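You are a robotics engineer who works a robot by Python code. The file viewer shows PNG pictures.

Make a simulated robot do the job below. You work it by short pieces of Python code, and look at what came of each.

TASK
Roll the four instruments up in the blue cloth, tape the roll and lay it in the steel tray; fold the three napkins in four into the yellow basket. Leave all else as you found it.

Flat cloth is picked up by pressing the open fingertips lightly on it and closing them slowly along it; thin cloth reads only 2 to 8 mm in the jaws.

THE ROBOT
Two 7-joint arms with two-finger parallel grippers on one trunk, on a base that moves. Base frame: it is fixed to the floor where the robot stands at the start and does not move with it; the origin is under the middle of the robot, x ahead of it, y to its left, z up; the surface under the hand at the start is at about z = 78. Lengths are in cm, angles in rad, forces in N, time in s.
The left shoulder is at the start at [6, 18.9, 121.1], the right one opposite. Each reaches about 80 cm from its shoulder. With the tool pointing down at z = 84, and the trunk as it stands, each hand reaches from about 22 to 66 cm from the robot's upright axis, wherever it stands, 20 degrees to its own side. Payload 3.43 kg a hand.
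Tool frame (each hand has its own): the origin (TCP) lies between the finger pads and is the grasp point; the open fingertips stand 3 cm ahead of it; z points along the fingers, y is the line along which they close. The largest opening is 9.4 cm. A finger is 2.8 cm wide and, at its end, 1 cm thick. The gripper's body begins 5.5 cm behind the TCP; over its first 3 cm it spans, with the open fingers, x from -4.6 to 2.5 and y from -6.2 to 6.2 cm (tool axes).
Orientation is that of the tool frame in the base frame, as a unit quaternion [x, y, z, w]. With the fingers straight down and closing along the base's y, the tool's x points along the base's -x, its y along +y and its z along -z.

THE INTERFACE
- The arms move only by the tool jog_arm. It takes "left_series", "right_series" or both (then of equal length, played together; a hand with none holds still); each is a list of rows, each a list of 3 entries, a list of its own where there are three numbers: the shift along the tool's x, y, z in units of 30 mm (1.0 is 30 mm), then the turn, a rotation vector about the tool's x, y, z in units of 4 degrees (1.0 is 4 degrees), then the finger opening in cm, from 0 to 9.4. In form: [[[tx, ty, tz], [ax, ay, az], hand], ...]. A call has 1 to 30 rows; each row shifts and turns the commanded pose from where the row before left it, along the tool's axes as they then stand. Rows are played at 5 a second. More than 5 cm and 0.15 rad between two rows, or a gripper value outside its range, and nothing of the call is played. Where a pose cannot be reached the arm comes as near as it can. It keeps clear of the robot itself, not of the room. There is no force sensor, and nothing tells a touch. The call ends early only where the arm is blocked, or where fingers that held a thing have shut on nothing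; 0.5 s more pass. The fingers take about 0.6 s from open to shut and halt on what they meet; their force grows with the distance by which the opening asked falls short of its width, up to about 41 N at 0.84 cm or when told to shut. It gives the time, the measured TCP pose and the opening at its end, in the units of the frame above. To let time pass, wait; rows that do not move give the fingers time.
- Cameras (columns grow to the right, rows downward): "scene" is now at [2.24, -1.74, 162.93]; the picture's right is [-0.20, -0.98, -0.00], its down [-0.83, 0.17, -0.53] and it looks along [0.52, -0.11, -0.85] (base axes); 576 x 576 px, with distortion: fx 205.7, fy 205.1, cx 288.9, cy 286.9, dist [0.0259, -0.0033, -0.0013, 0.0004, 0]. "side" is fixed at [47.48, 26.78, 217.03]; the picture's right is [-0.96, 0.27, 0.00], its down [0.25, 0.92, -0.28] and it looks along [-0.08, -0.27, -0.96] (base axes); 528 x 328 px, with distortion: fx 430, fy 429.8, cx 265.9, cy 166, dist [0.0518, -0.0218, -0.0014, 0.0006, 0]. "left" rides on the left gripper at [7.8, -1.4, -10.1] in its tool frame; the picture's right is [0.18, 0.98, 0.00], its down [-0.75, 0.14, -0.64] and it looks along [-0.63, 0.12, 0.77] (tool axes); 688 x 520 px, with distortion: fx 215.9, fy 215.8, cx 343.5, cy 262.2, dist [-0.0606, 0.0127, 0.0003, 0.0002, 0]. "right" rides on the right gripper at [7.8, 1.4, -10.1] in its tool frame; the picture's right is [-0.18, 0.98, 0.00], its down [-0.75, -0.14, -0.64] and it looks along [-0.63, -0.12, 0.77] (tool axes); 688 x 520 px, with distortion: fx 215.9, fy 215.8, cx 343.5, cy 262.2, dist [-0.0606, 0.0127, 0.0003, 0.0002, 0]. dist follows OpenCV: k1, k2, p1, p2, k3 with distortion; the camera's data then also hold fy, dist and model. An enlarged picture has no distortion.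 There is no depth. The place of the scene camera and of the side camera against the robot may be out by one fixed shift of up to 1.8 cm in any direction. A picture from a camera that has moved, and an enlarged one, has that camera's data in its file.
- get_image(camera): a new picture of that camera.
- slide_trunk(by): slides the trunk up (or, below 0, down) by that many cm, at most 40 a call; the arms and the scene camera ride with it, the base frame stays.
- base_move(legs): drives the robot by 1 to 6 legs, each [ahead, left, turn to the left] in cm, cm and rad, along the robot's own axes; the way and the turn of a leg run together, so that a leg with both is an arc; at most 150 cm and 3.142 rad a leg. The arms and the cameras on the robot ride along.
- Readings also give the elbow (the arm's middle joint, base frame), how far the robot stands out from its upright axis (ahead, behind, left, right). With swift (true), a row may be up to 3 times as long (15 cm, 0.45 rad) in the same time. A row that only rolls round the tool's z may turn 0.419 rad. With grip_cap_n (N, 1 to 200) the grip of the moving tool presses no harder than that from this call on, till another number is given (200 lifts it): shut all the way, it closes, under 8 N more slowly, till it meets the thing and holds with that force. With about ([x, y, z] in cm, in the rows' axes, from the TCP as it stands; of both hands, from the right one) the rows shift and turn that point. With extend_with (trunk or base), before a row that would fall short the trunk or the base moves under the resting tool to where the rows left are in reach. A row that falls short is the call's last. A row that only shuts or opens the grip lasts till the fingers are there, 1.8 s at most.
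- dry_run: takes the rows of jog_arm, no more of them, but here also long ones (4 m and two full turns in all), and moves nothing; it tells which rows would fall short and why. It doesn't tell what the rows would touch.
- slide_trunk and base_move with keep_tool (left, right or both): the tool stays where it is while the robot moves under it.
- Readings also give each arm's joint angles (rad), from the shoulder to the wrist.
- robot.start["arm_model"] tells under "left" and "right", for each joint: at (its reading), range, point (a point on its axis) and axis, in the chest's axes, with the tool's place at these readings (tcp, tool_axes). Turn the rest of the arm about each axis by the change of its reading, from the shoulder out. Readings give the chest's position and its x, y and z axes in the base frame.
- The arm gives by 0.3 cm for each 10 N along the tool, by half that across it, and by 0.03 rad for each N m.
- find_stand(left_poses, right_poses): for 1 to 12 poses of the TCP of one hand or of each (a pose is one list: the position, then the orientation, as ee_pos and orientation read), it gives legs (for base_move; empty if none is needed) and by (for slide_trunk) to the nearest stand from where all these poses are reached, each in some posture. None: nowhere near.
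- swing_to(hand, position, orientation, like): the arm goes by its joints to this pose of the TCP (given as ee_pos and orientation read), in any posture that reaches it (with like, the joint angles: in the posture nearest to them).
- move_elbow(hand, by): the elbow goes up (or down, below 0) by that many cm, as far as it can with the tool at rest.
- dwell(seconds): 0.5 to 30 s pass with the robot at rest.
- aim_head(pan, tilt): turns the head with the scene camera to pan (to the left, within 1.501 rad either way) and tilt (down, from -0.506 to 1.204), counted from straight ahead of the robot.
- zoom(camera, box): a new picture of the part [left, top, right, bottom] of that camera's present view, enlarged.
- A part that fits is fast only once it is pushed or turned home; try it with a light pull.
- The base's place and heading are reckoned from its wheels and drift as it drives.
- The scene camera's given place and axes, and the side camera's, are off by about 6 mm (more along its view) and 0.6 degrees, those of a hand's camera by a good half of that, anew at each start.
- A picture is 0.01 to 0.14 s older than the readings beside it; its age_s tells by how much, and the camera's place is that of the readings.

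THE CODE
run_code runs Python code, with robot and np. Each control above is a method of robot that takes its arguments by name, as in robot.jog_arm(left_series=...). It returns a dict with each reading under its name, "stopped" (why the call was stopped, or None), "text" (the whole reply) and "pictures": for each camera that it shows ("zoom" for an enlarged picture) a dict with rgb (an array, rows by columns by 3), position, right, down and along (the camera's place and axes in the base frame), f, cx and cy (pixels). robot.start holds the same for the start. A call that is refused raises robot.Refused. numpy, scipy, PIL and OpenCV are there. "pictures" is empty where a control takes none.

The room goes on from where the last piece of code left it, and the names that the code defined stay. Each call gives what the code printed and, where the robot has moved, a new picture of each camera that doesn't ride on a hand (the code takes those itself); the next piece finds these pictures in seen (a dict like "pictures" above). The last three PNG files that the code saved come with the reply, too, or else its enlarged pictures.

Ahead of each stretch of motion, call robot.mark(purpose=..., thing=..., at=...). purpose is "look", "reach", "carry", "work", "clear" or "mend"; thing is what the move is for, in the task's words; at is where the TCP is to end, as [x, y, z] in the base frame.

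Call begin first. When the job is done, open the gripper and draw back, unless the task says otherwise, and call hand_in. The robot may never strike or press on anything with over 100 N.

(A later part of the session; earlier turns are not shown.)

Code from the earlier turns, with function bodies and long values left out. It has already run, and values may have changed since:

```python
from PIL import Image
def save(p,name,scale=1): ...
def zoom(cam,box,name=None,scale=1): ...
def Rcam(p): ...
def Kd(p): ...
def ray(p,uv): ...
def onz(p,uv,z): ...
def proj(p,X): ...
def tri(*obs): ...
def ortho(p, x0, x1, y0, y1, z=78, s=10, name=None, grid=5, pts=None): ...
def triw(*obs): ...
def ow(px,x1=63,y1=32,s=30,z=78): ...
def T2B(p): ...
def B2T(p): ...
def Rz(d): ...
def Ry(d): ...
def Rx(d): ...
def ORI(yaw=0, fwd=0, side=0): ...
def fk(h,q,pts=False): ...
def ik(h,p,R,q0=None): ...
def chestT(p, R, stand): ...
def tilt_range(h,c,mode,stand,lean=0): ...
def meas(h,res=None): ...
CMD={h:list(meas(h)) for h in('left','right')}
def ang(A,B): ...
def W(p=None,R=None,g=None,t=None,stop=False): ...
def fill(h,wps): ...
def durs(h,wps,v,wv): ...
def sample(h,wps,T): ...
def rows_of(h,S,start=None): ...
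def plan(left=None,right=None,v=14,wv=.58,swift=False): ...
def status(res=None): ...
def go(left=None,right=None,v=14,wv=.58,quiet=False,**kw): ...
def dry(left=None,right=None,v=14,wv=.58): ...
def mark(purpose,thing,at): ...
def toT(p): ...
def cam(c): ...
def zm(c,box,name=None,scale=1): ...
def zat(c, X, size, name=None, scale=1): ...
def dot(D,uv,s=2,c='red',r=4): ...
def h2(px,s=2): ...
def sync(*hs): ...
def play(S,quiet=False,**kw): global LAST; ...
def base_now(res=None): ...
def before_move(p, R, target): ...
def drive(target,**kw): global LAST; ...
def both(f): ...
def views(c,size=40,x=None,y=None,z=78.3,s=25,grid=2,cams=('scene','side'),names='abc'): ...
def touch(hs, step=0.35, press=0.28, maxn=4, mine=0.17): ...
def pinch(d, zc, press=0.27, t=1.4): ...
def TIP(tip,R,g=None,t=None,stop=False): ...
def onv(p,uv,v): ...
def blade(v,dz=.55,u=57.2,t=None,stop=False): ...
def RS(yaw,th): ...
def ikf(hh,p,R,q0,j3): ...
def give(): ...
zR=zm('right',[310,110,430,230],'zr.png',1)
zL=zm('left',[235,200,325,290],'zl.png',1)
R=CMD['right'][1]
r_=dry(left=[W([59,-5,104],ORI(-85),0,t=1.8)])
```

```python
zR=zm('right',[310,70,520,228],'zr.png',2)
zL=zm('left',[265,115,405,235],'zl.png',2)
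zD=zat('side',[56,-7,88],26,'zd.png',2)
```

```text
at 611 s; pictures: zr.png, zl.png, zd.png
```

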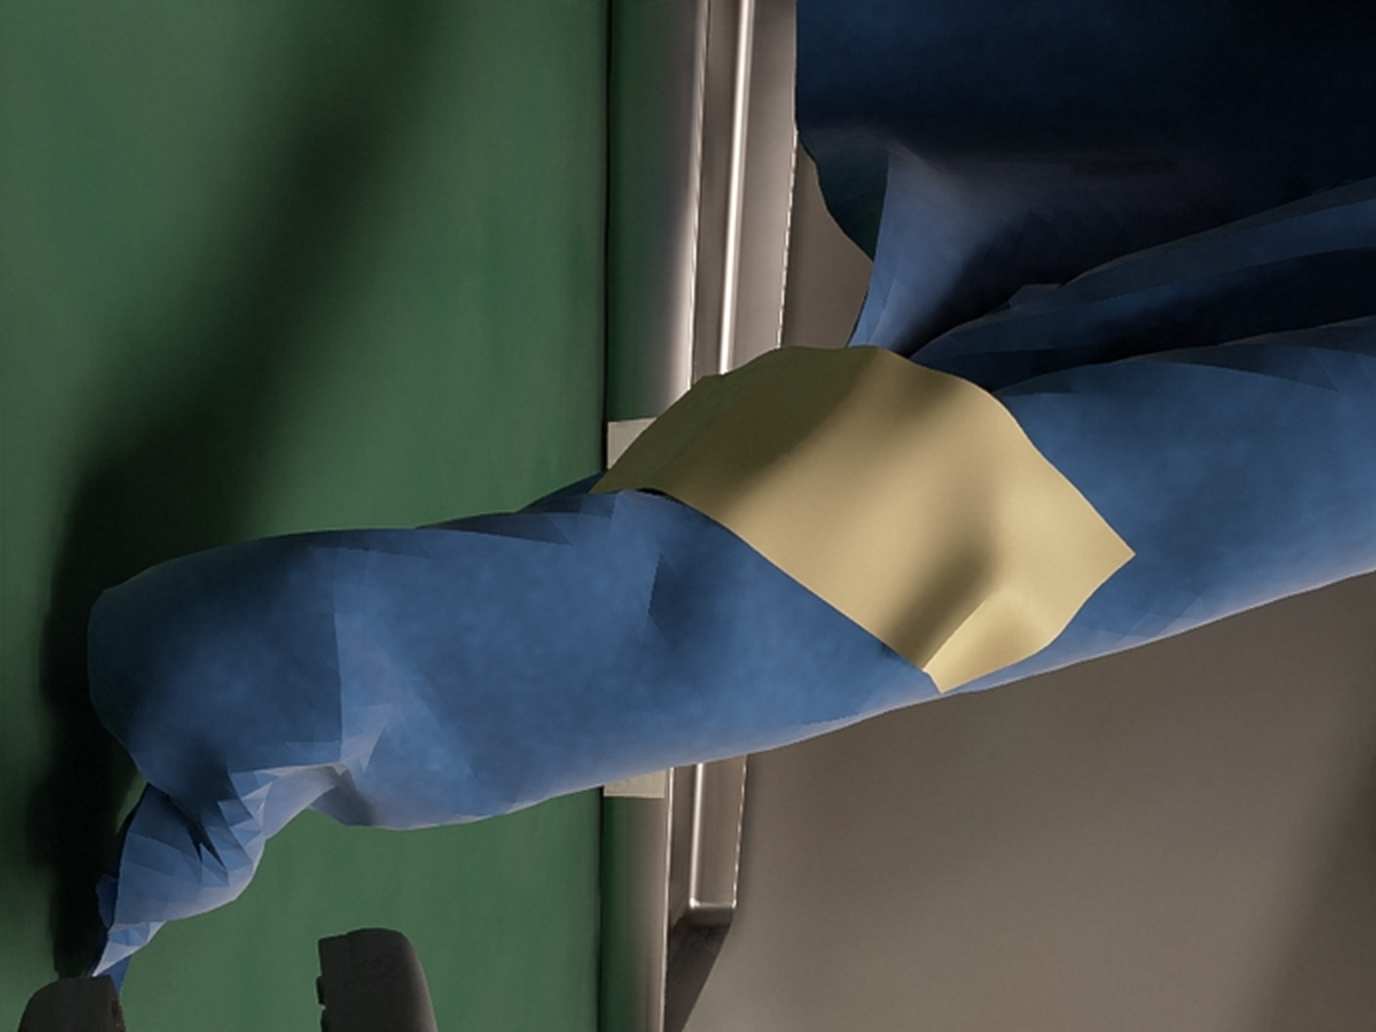

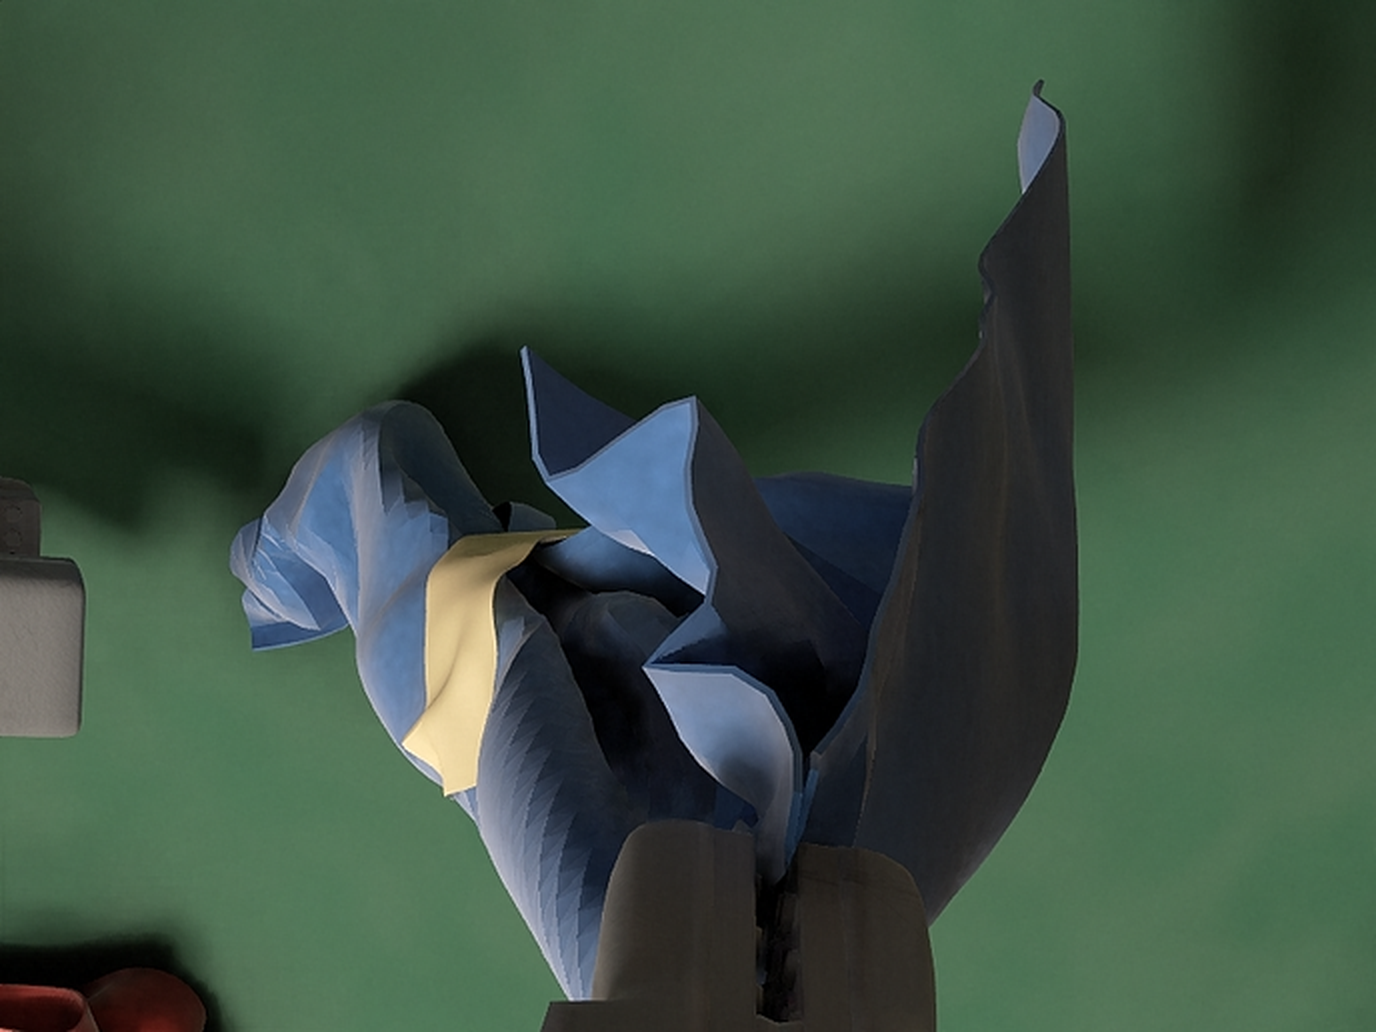

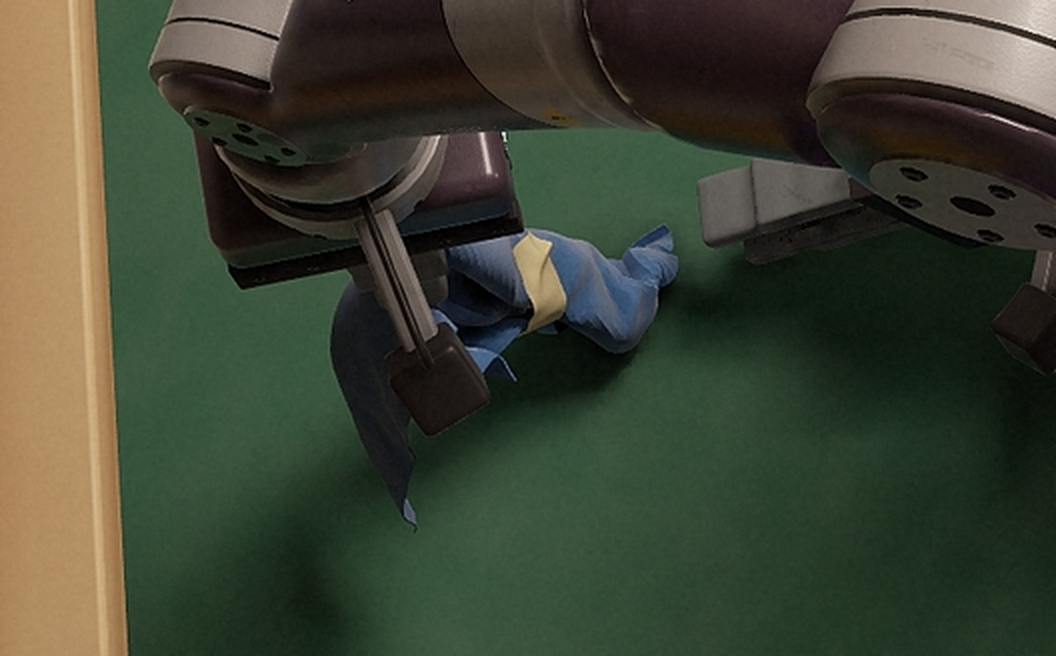

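```python
for a,b in [((940,690),(403,746)),((1135,555),(446,795)),((1135,555),(478,785)),((592,490),(462,537)),((860,345),(520,563))]:
    print(tri((zR,h2(a)),(zL,h2(b))))
print(tri((zL,h2((1040,82))),(zD,h2((415,528)))), tri((zL,h2((525,348))),(zD,h2((515,380)))), tri((zL,h2((252,648))),(zD,h2((667,225)))))
r_=dry(left=[W([57,-5,109],ORI(5),0,t=3)])
print(robot.start['arm_model']['left'][0] if isinstance(robot.start['arm_model']['left'],list) else robot.start['arm_model']['left'].keys())
```

```text
(array([54.8 , -9.26, 89.5 ]), array([0.01, 0.01]))
(array([55.73, -8.58, 91.23]), array([0.36, 0.36]))
(array([56.08, -8.53, 91.16]), array([0.19, 0.19]))
(array([54.91, -7.21, 85.66]), array([0.2, 0.2]))
(array([55.96, -6.36, 88.23]), array([0.27, 0.27]))
(array([60.75,  0.93, 90.16]), array([0.05, 0.05])) (array([55.84, -1.98, 97.13]), array([0.39, 0.39])) (array([ 50.53, -14.05,  77.38]), array([0.24, 0.24]))
15 rows; every row is in reach
dict_keys(['at', 'range', 'point', 'axis', 'slides', 'tcp', 'tool_axes'])
at 611 s; pictures: scene, side
```

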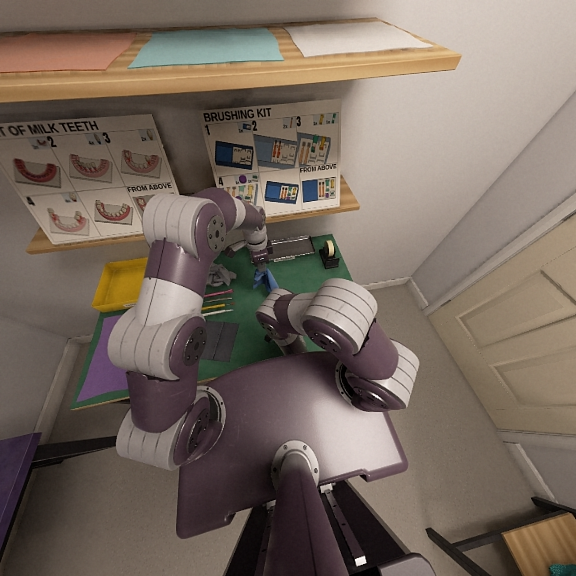

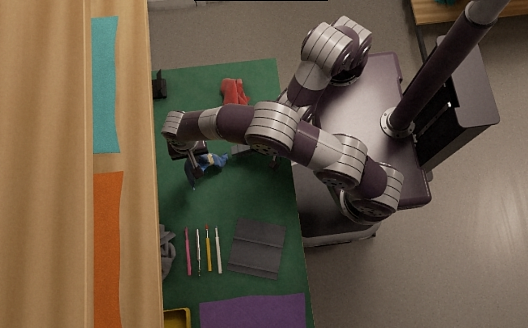

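```python
mark('mend','tape',[57,-7,109])
go(left=[W([57,-7,109],ORI(5),0,t=3),W(t=.6)])
pR=cam('right');pL=cam('left')
Image.fromarray(pR['rgb']).resize((1376,1040),Image.LANCZOS).save('r.png')
Image.fromarray(pL['rgb']).resize((1376,1040),Image.LANCZOS).save('l.png')
```

```text
l p [ 57.01  -6.88 109.04] err [0.01 0.12 0.04] aerr 0.004 g 0.17 q [-0.48  0.61  0.16  1.46  0.    0.91  0.56] elb [ 36.   4. 143.]
r p [ 46.41 -11.11  84.52] err [0.06 0.09 0.11] aerr 0.012 g 2.21 q [-0.79  0.76  1.39  1.3   0.71 -1.3   1.8 ] elb [ 32.  -7. 121.]
t 615.3 stopped None base [9.28, -6.06, -0.132] chest [9.52, -5.81, 121.24]
at 615 s; pictures: scene, side, r.png, l.png
```

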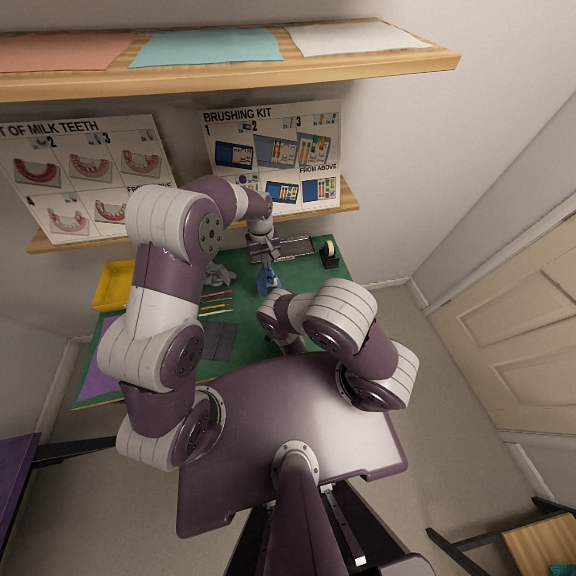

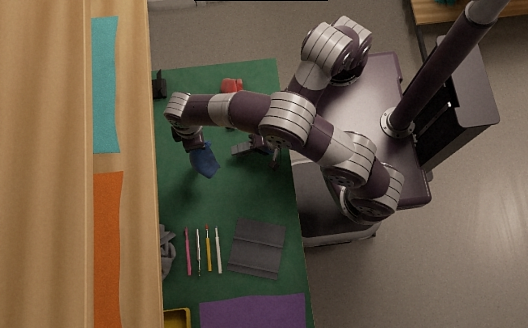

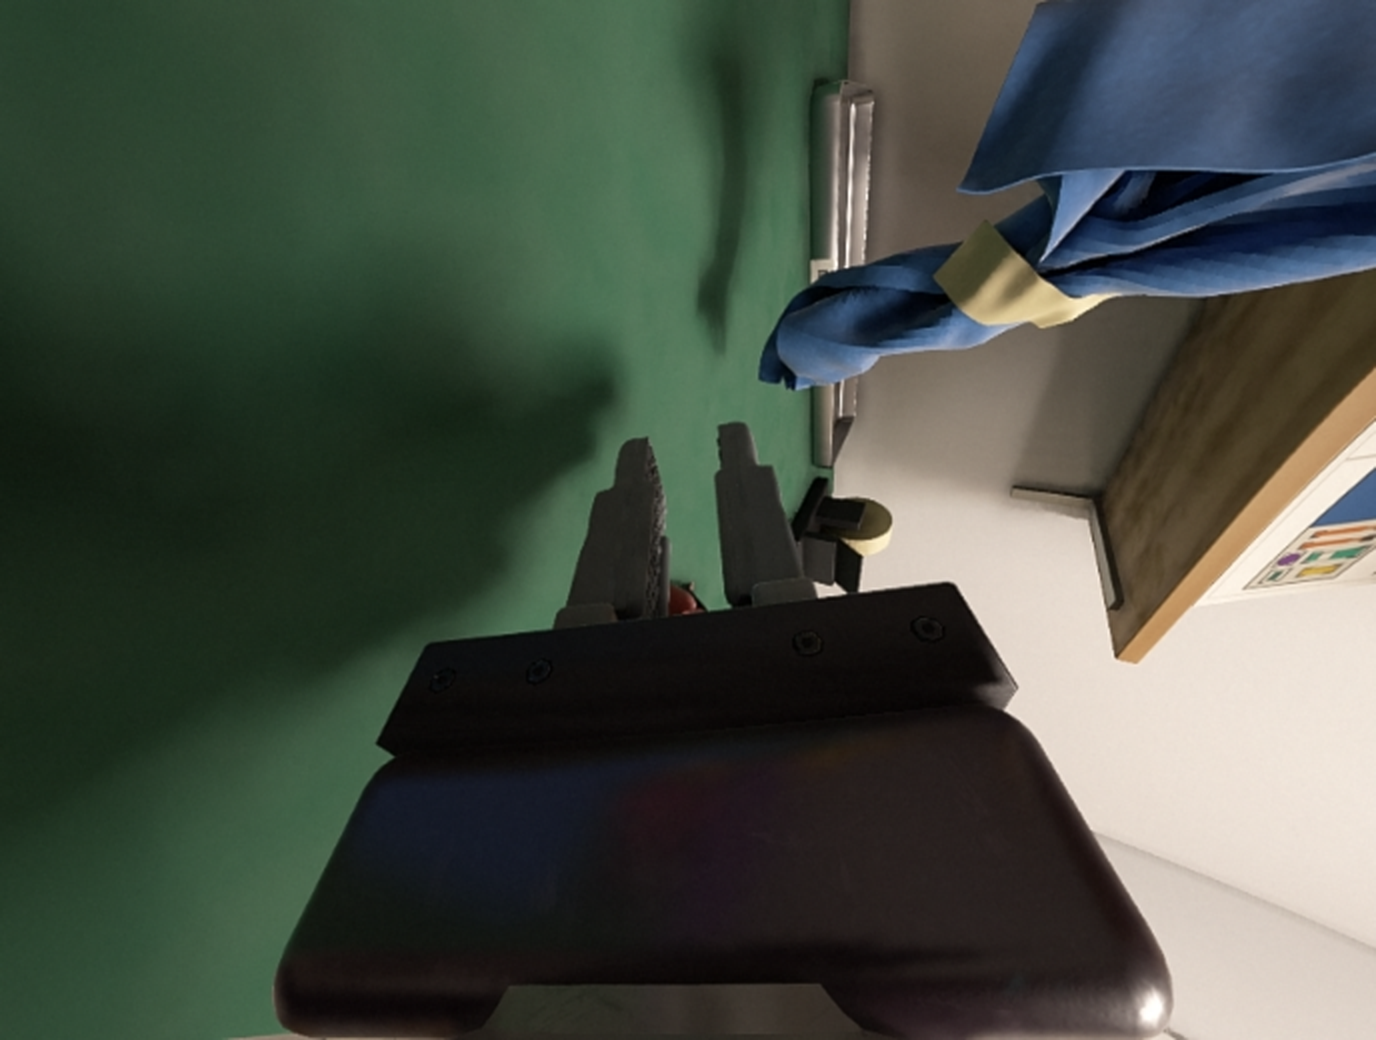

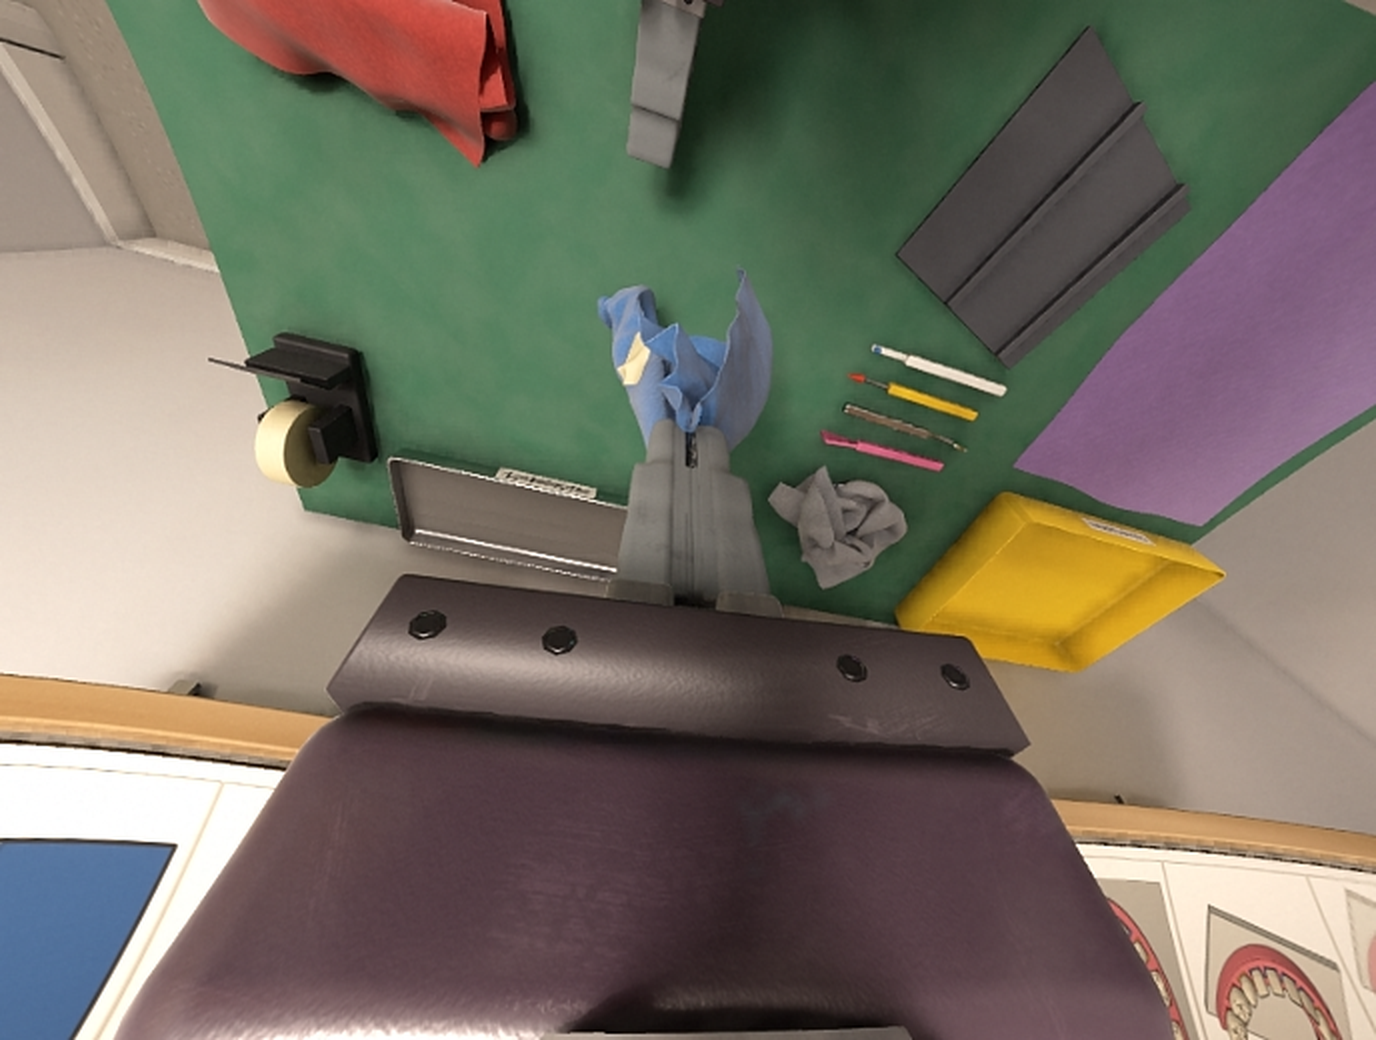

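```python
zR=zm('right',[440,70,600,190],'zr.png',2)
zL=zm('left',[280,120,400,210],'zl.png',2)
zS=zat('scene',[55,-8,92],26,'zs.png',2)
```

```text
at 616 s; pictures: zr.png, zl.png, zs.png
```

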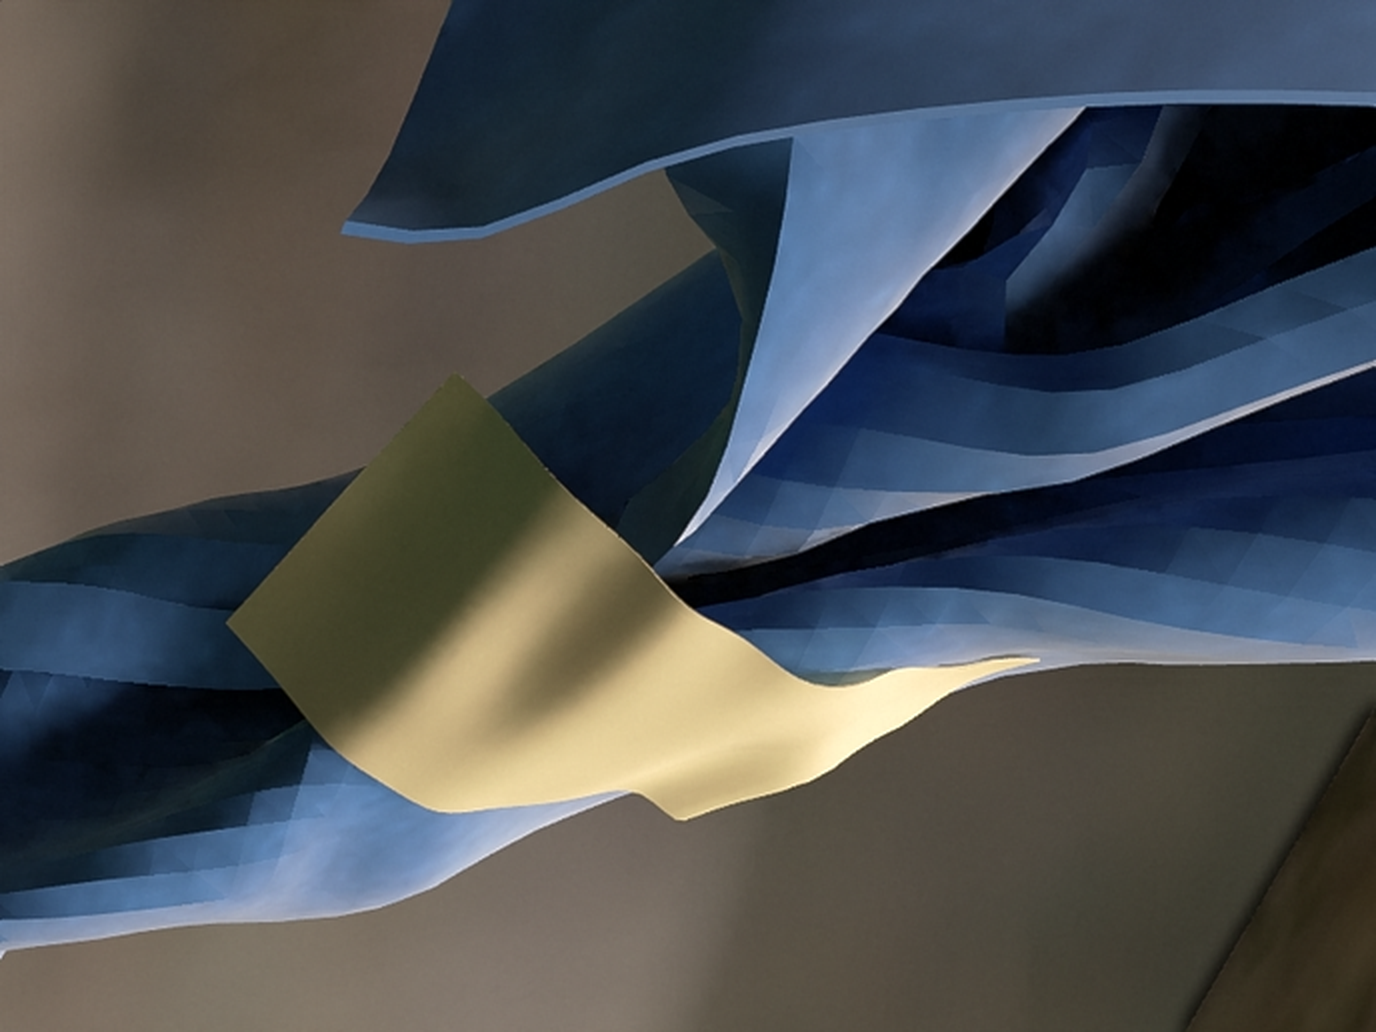

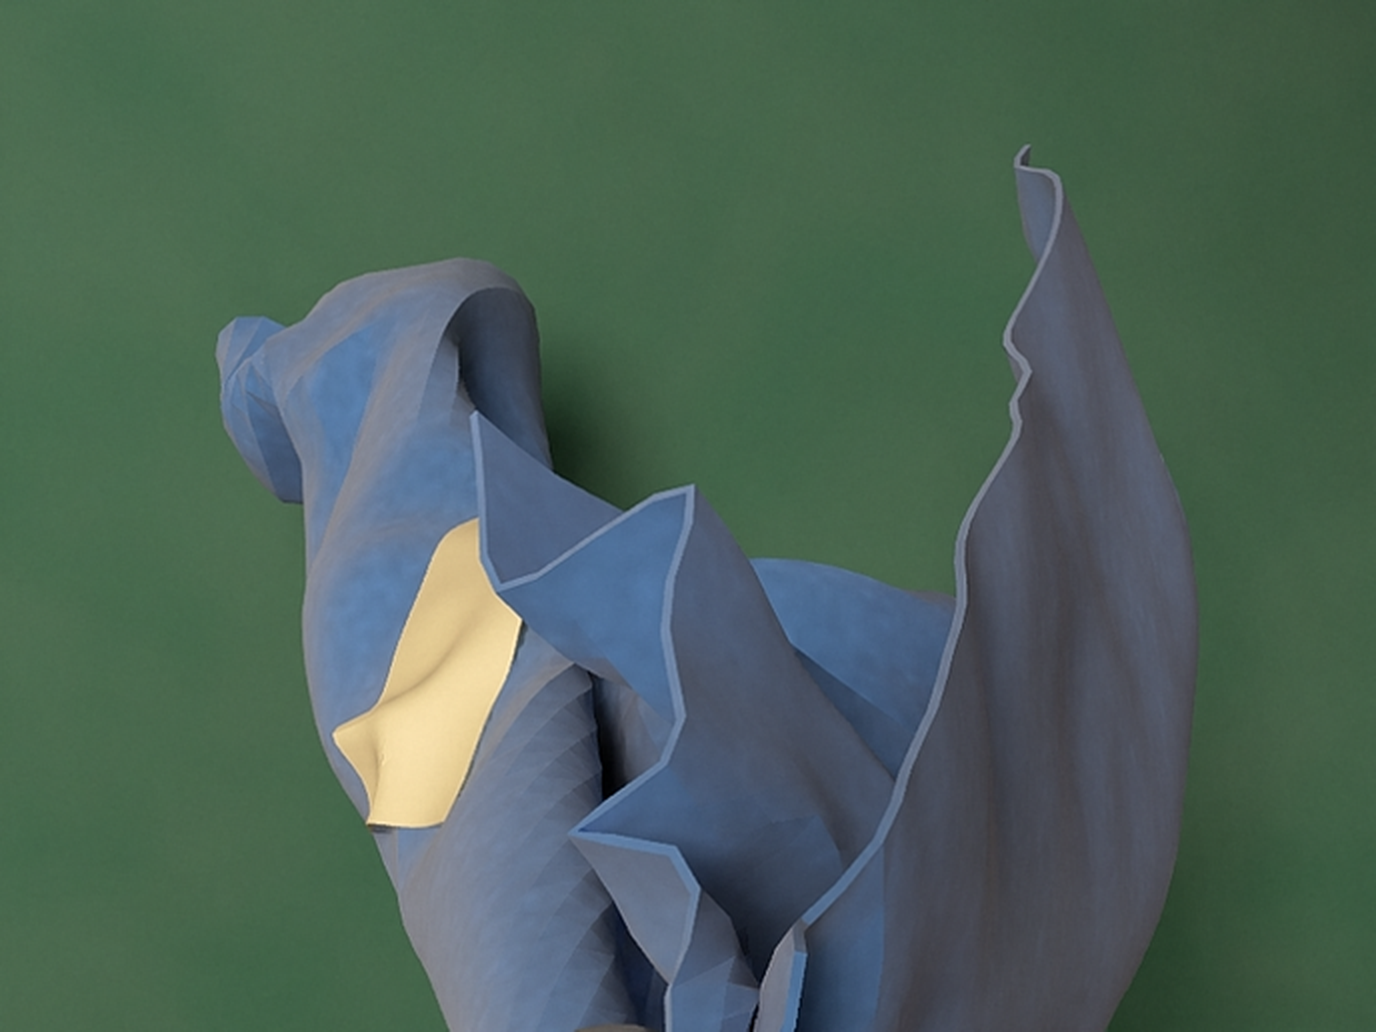

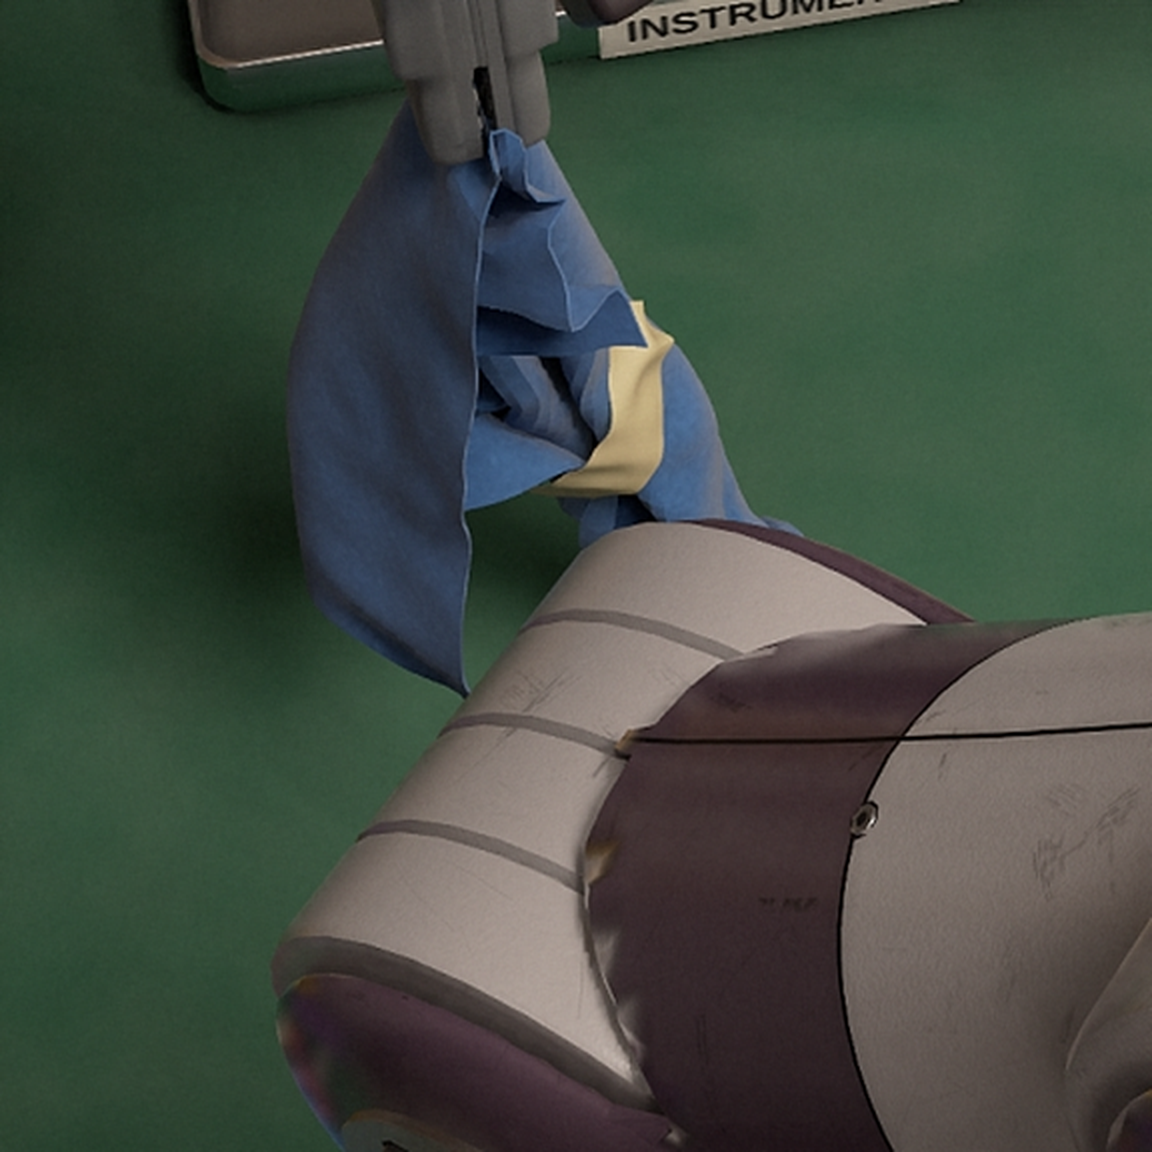

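```python
F=[]
for a,b,c in [((345,232),(1025,148),(467,693)),((680,820),(335,735),(672,337))]:
    X,res=tri((zR,h2(a)),(zL,h2(b)));print(X,res,'scene px',proj(zS,X)*2+.5,c);F.append((proj(zS,X)*2+.5-np.array(c)).ravel())
off=np.mean(F,axis=0);print(off)
for a,c in [((457,373),(535,488)),((227,622),(570,497)),((227,622),(600,497)),((440,812),(640,492)),((660,572),(585,465)),((830,686),(610,420))]:
    print(a,tri((zR,h2(a)),(zS,h2(np.array(c)+off))))
```

```text
[52.65 -4.73 90.03] [0.1 0.1] scene px [452.92958638 733.09324884] (467, 693)
[ 59.45 -10.49  93.57] [0.16 0.16] scene px [645.10943479 360.24542308] (672, 337)
[-20.48048942  31.66933596]
(457, 373) (array([57.57, -6.55, 90.83]), array([0.39, 0.39]))
(227, 622) (array([57.88, -7.82, 89.51]), array([0.1, 0.1]))
(227, 622) (array([57.88, -8.18, 89.46]), array([0.26, 0.26]))
(440, 812) (array([56.52, -9.25, 91.46]), array([0.03, 0.03]))
(660, 572) (array([56.91, -7.86, 92.51]), array([0.28, 0.28]))
(830, 686) (array([57.08, -8.68, 93.88]), array([0.15, 0.15]))
at 616 s; pictures: none, as the robot has not moved
```

```python
print(robot.start['arm_model']['right']['range'])
r_=dry(left=[W([57,-9,113],ORI(95),0,t=3)])
if 'every row' in r_['text']:
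    mark('mend','tape',[57,-9,113])
    go(left=[W([57,-9,113],ORI(95),0,t=3),W(t=.6)])
    pR=cam('right')
    Image.fromarray(pR['rgb']).resize((1376,1040),Image.LANCZOS).save('r.png')
    zR=zat('right',[57,-9,94],14,'zr.png',2)
```

```text
[[-2.25147, 2.25147], [-0.31416, 2.70526], [-0.45379, 1.65806], [0.03491, 2.56563], [-2.86234, 2.86234], [-2.00713, 0.95993], [-3.00197, 3.00197]]
15 rows; left hand would fall short: row 9, 12 (row 9: joint 6 at its end (1 is at the shoulder); short by 0.5 cm and 0.105 rad; the last pose is in reach with the trunk moved by 5.0 cm; with extend_with the robot looks for a place from which the rows are in reach)
at 616 s; pictures: scene, side
```

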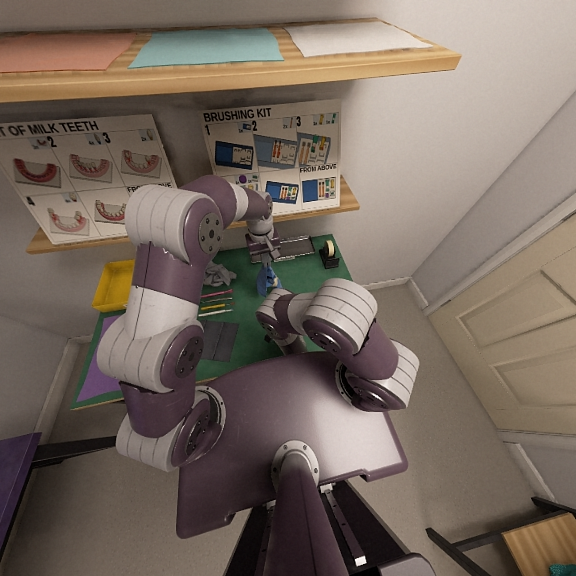

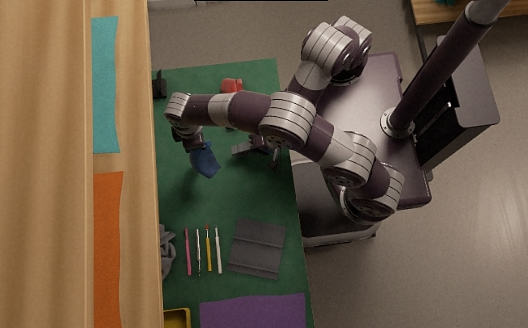

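```python
zR0=zm('right',[440,70,600,190],None,2)
w=[W([47,-13,94],ORI(-90,75),2.6,t=1.6)]
r_=dry(right=w+[TIP([57,-6,92.5],ORI(-90,75),2.6,t=1.6),TIP([50,-8,88],ORI(-90,75),2.6,t=1.6)])
if 'every row' in r_['text']:
    mark('reach','tape',[47,-13,94])
    go(right=w)
    pR=cam('right')
    Image.fromarray(pR['rgb']).resize((1376,1040),Image.LANCZOS).save('r.png')
    zR1=zat('right',[56.5,-7,92.5],12,'zr.png',2)
```

```text
24 rows; right hand would fall short: row 6, 7 (row 6: the arm would meet the robot's body; short by 1.6 cm and 0.035 rad; the last pose is in reach with the trunk moved by 5.0 cm; with extend_with the robot looks for a place from which the rows are in reach)
at 616 s; pictures: scene, side, 739_zoom.png
```

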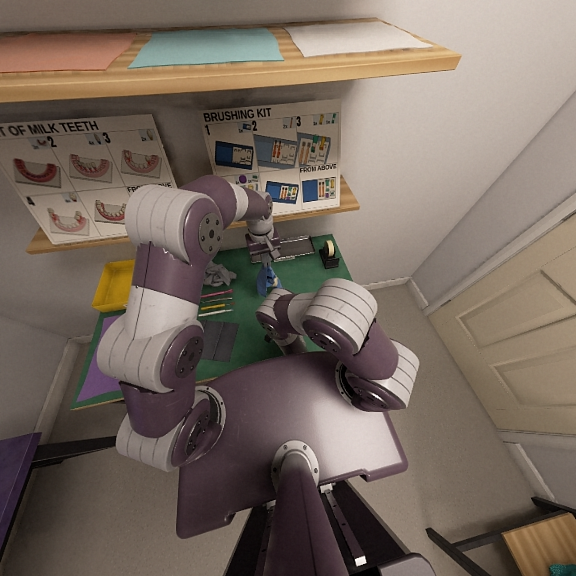

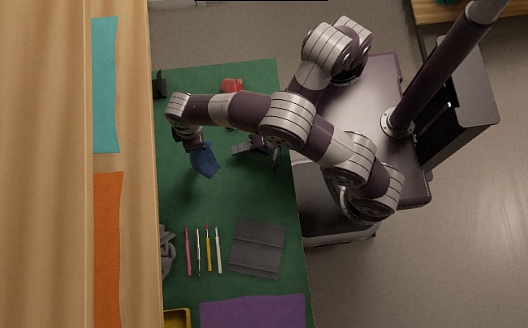

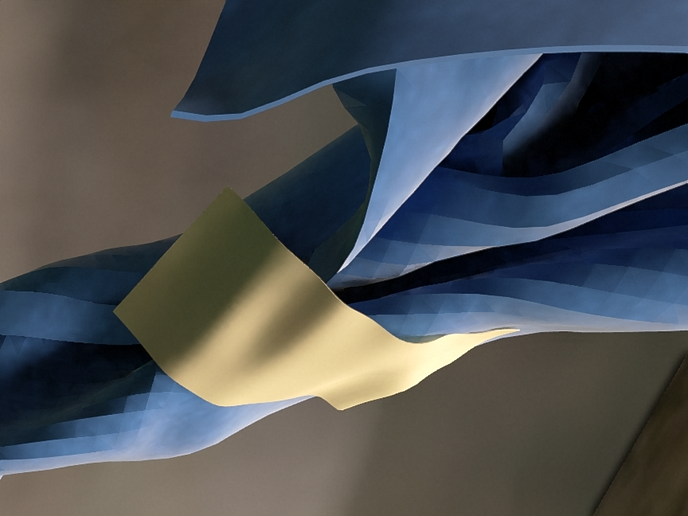

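```python
for hd,fw in [(20,70),(20,62),(35,70),(0,62)]:
    Rg=Rz(hd)@ORI(-90,fw);tip=np.array([57,-6.3,92.5])
    pre=tip-6*Rg[:,2]+[0,-3,0]
    print(hd,fw,pre.round(1),'cam',(pre-3*Rg[:,2]+Rg@[7.8,1.4,-10.1]).round(1))
    r_=dry(right=[TIP(pre,Rg,2.6,t=1.6,stop=True),TIP(tip,Rg,2.6,t=1.2,stop=True),TIP([52,-10,86],Rg,2.6,t=1.6)])
```

```text
20 70 [ 51.7 -11.2  94.6] cam [ 37.9  -7.9 100.3]
22 rows; every row is in reach
20 62 [ 52.  -11.1  95.3] cam [ 39.1  -7.5 102.7]
22 rows; every row is in reach
35 70 [ 52.4 -12.5  94.6] cam [ 38.2 -12.9 100.3]
22 rows; every row is in reach
0 62 [51.7 -9.3 95.3] cam [ 40.8  -1.5 102.7]
22 rows; every row is in reach
at 616 s; pictures: scene, side
```

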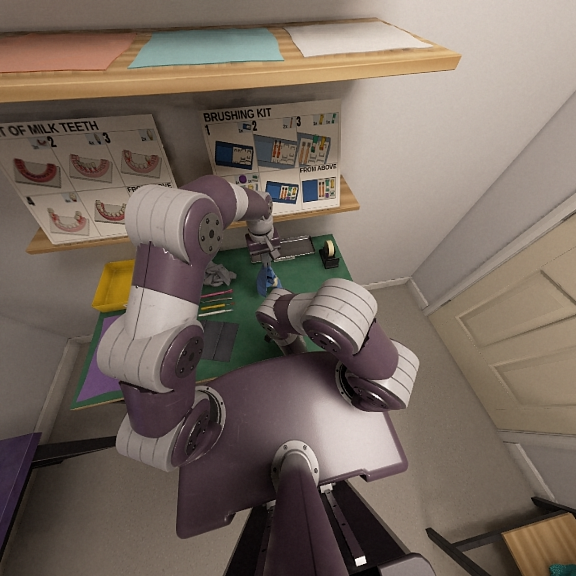

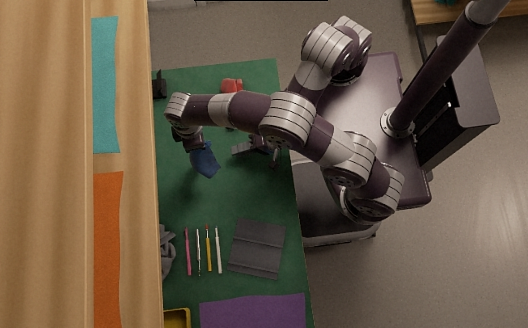

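```python
Rg=Rz(20)@ORI(-90,70)
mark('reach','tape',[49.5,-12,94.5])
go(right=[TIP([52,-11.3,93.6],Rg,2.6,t=1.8)])
pR=cam('right')
Image.fromarray(pR['rgb']).resize((1376,1040),Image.LANCZOS).save('r.png')
zR1=zat('right',[56.5,-7,92.5],10,'zr.png',2)
```

```text
l p [ 57.03  -6.88 109.05] err [0.03 0.12 0.05] aerr 0.004 g 0.17 q [-0.48  0.6   0.16  1.47  0.    0.91  0.56] elb [ 36.   4. 143.]
r p [ 49.49 -12.27  94.75] err [ 0.14 -0.01  0.12] aerr 0.009 g 2.51 q [-0.29  0.38  1.44  1.63 -0.05 -1.51  1.55] elb [ 36. -17. 129.]
t 618.0 stopped None base [9.28, -6.06, -0.132] chest [9.54, -5.85, 121.22]
at 618 s; pictures: scene, side, r.png, zr.png
```

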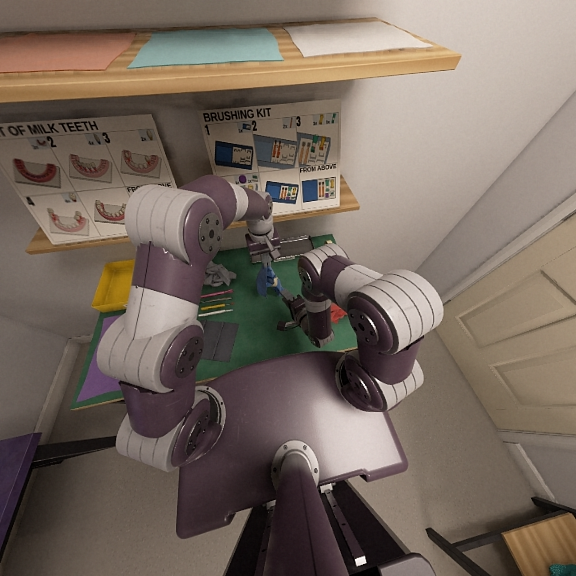

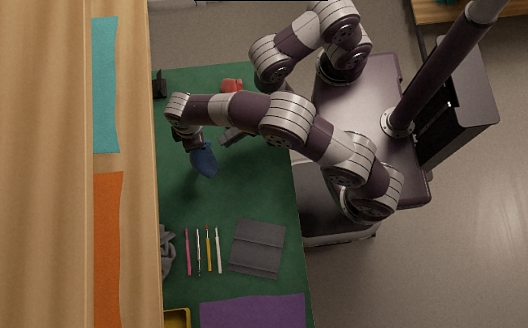

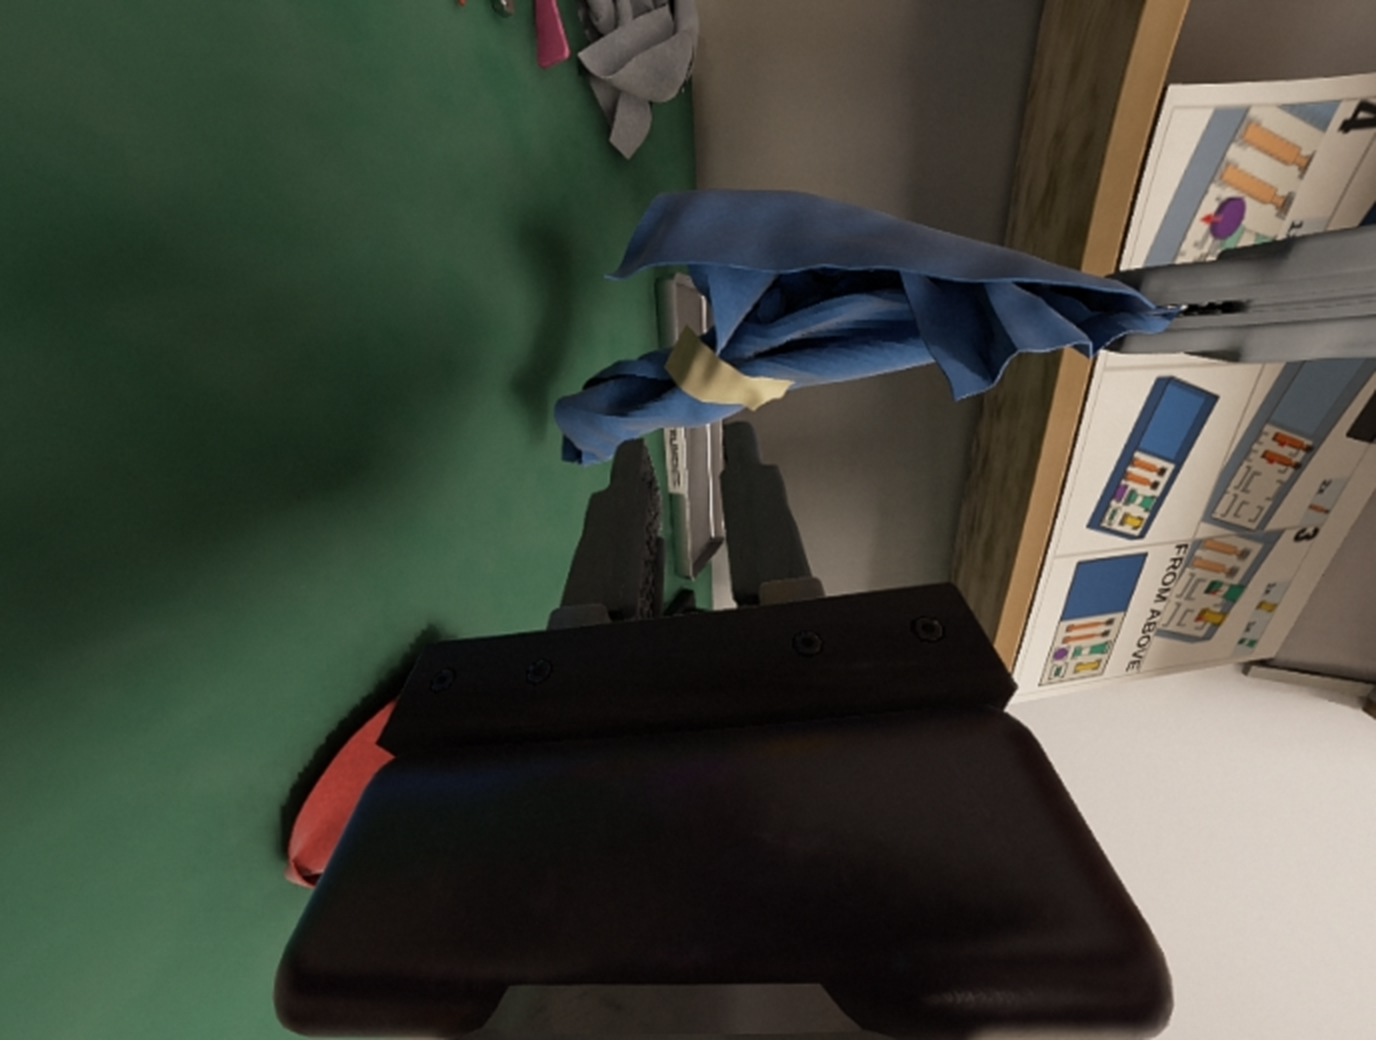

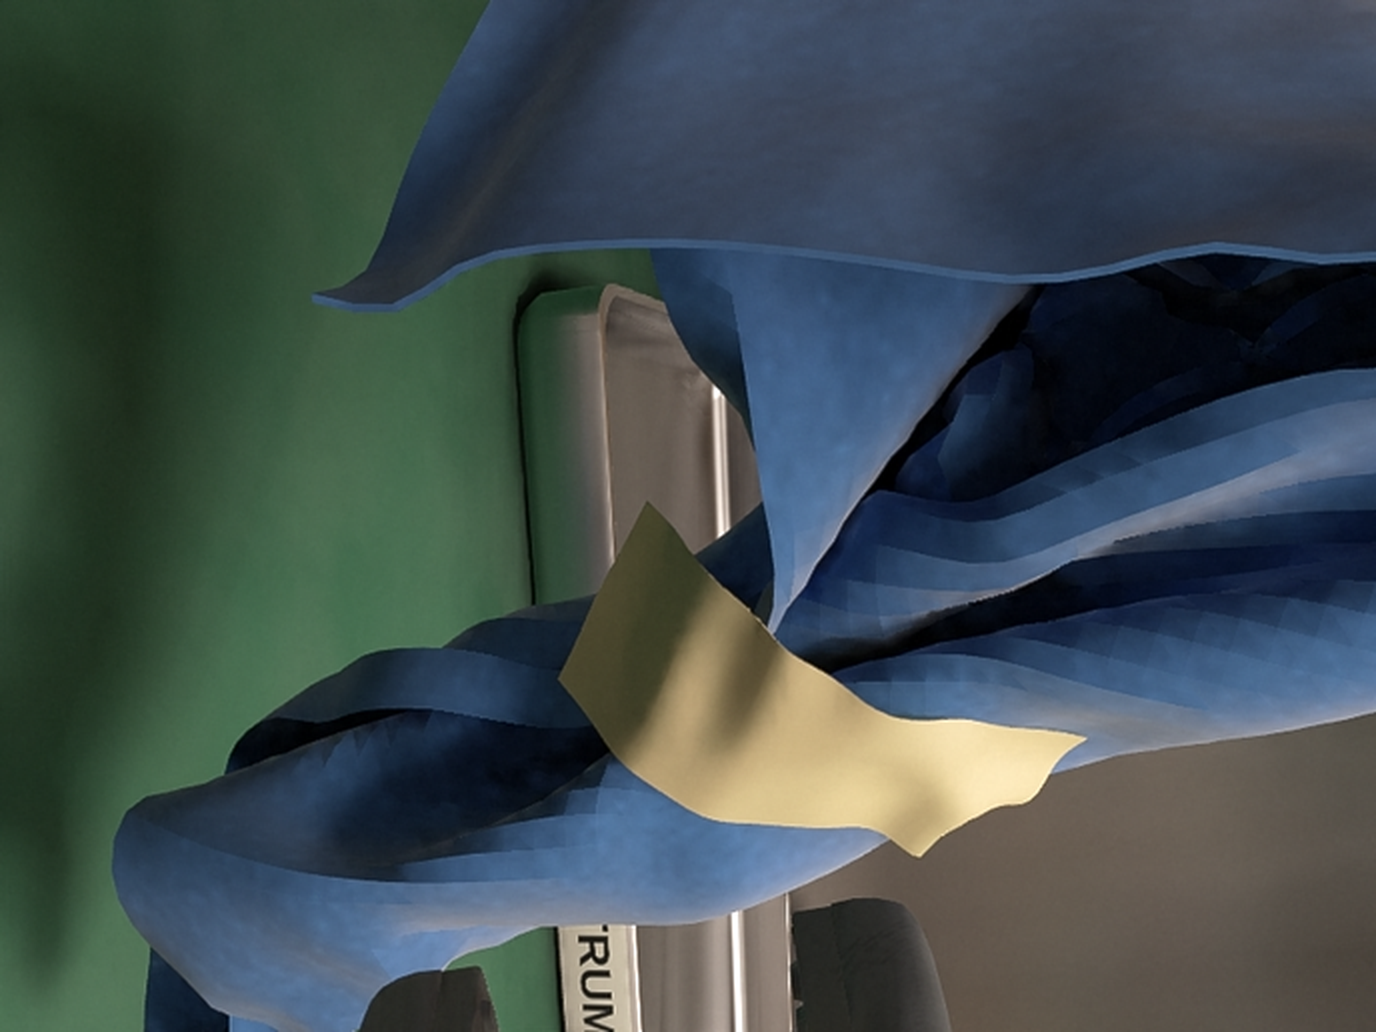

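```python
for n,a,b in [('C',(345,232),(315,297)),('tabU',(457,373),(647,502)),('tabL',(227,622),(560,678)),('SA',(680,820),(918,856)),('SB',(1038,660),(1086,738)),('apex',(680,545),(778,625)),('tapeB',(625,535),(752,612)),('bendL',(440,812),(712,820))]:
    print(n,tri((zR0,h2(a)),(zR1,h2(b))))
def curve_match(pa,ca,pb,cb):
    cb=np.array(cb,float);d=np.vstack([np.linspace(cb[i],cb[i+1],40) for i in range(len(cb)-1)])
    for a in ca:
        best=min((tri((pa,h2(a)),(pb,h2(b))) for b in d),key=lambda x:x[1][0]);print(a,best)
print('cone upper edge');curve_match(zR0,[(760,455),(850,355),(950,250),(1050,140)],zR1,[(778,630),(860,500),(950,380),(1030,288)])
print('cone lower ridge');curve_match(zR0,[(735,420),(765,300),(790,160)],zR1,[(778,625),(760,450),(733,290)])
print('rope fold');curve_match(zR0,[(760,560),(950,500),(1150,440),(1350,370)],zR1,[(780,660),(900,630),(1050,565),(1200,495),(1376,470)])
```

```text
C (array([54.08, -4.85, 89.96]), array([0.09, 0.09]))
tabU (array([59.4 , -6.46, 90.88]), array([0.03, 0.03]))
tabL (array([59.79, -8.38, 89.39]), array([0.01, 0.01]))
SA (array([ 60.84, -10.78,  93.78]), array([0.01, 0.01]))
SB (array([60.54, -9.38, 95.9 ]), array([0., 0.]))
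apex (array([58.62, -7.85, 92.77]), array([0.08, 0.08]))
tapeB (array([58.76, -7.73, 92.39]), array([0.04, 0.04]))
bendL (array([ 59.22, -10.11,  91.6 ]), array([0.01, 0.01]))
cone upper edge
(760, 455) (array([58.95, -7.23, 93.19]), array([0., 0.]))
(850, 355) (array([59.16, -6.64, 93.58]), array([0.01, 0.01]))
(950, 250) (array([59.43, -6.07, 94.01]), array([0.01, 0.01]))
(1050, 140) (array([59.77, -5.49, 94.43]), array([0., 0.]))
cone lower ridge
(735, 420) (array([58.02, -6.79, 92.83]), array([0., 0.]))
(765, 300) (array([57.97, -6.02, 92.77]), array([0.01, 0.01]))
(790, 160) (array([57.92, -5.16, 92.65]), array([0., 0.]))
rope fold
(760, 560) (array([59.42, -8.13, 93.5 ]), array([0., 0.]))
(950, 500) (array([59.48, -7.81, 94.64]), array([0., 0.]))
(1150, 440) (array([59.26, -7.47, 95.66]), array([0., 0.]))
(1350, 370) (array([59.22, -7.13, 96.59]), array([0., 0.]))
at 618 s; pictures: none, as the robot has not moved
```

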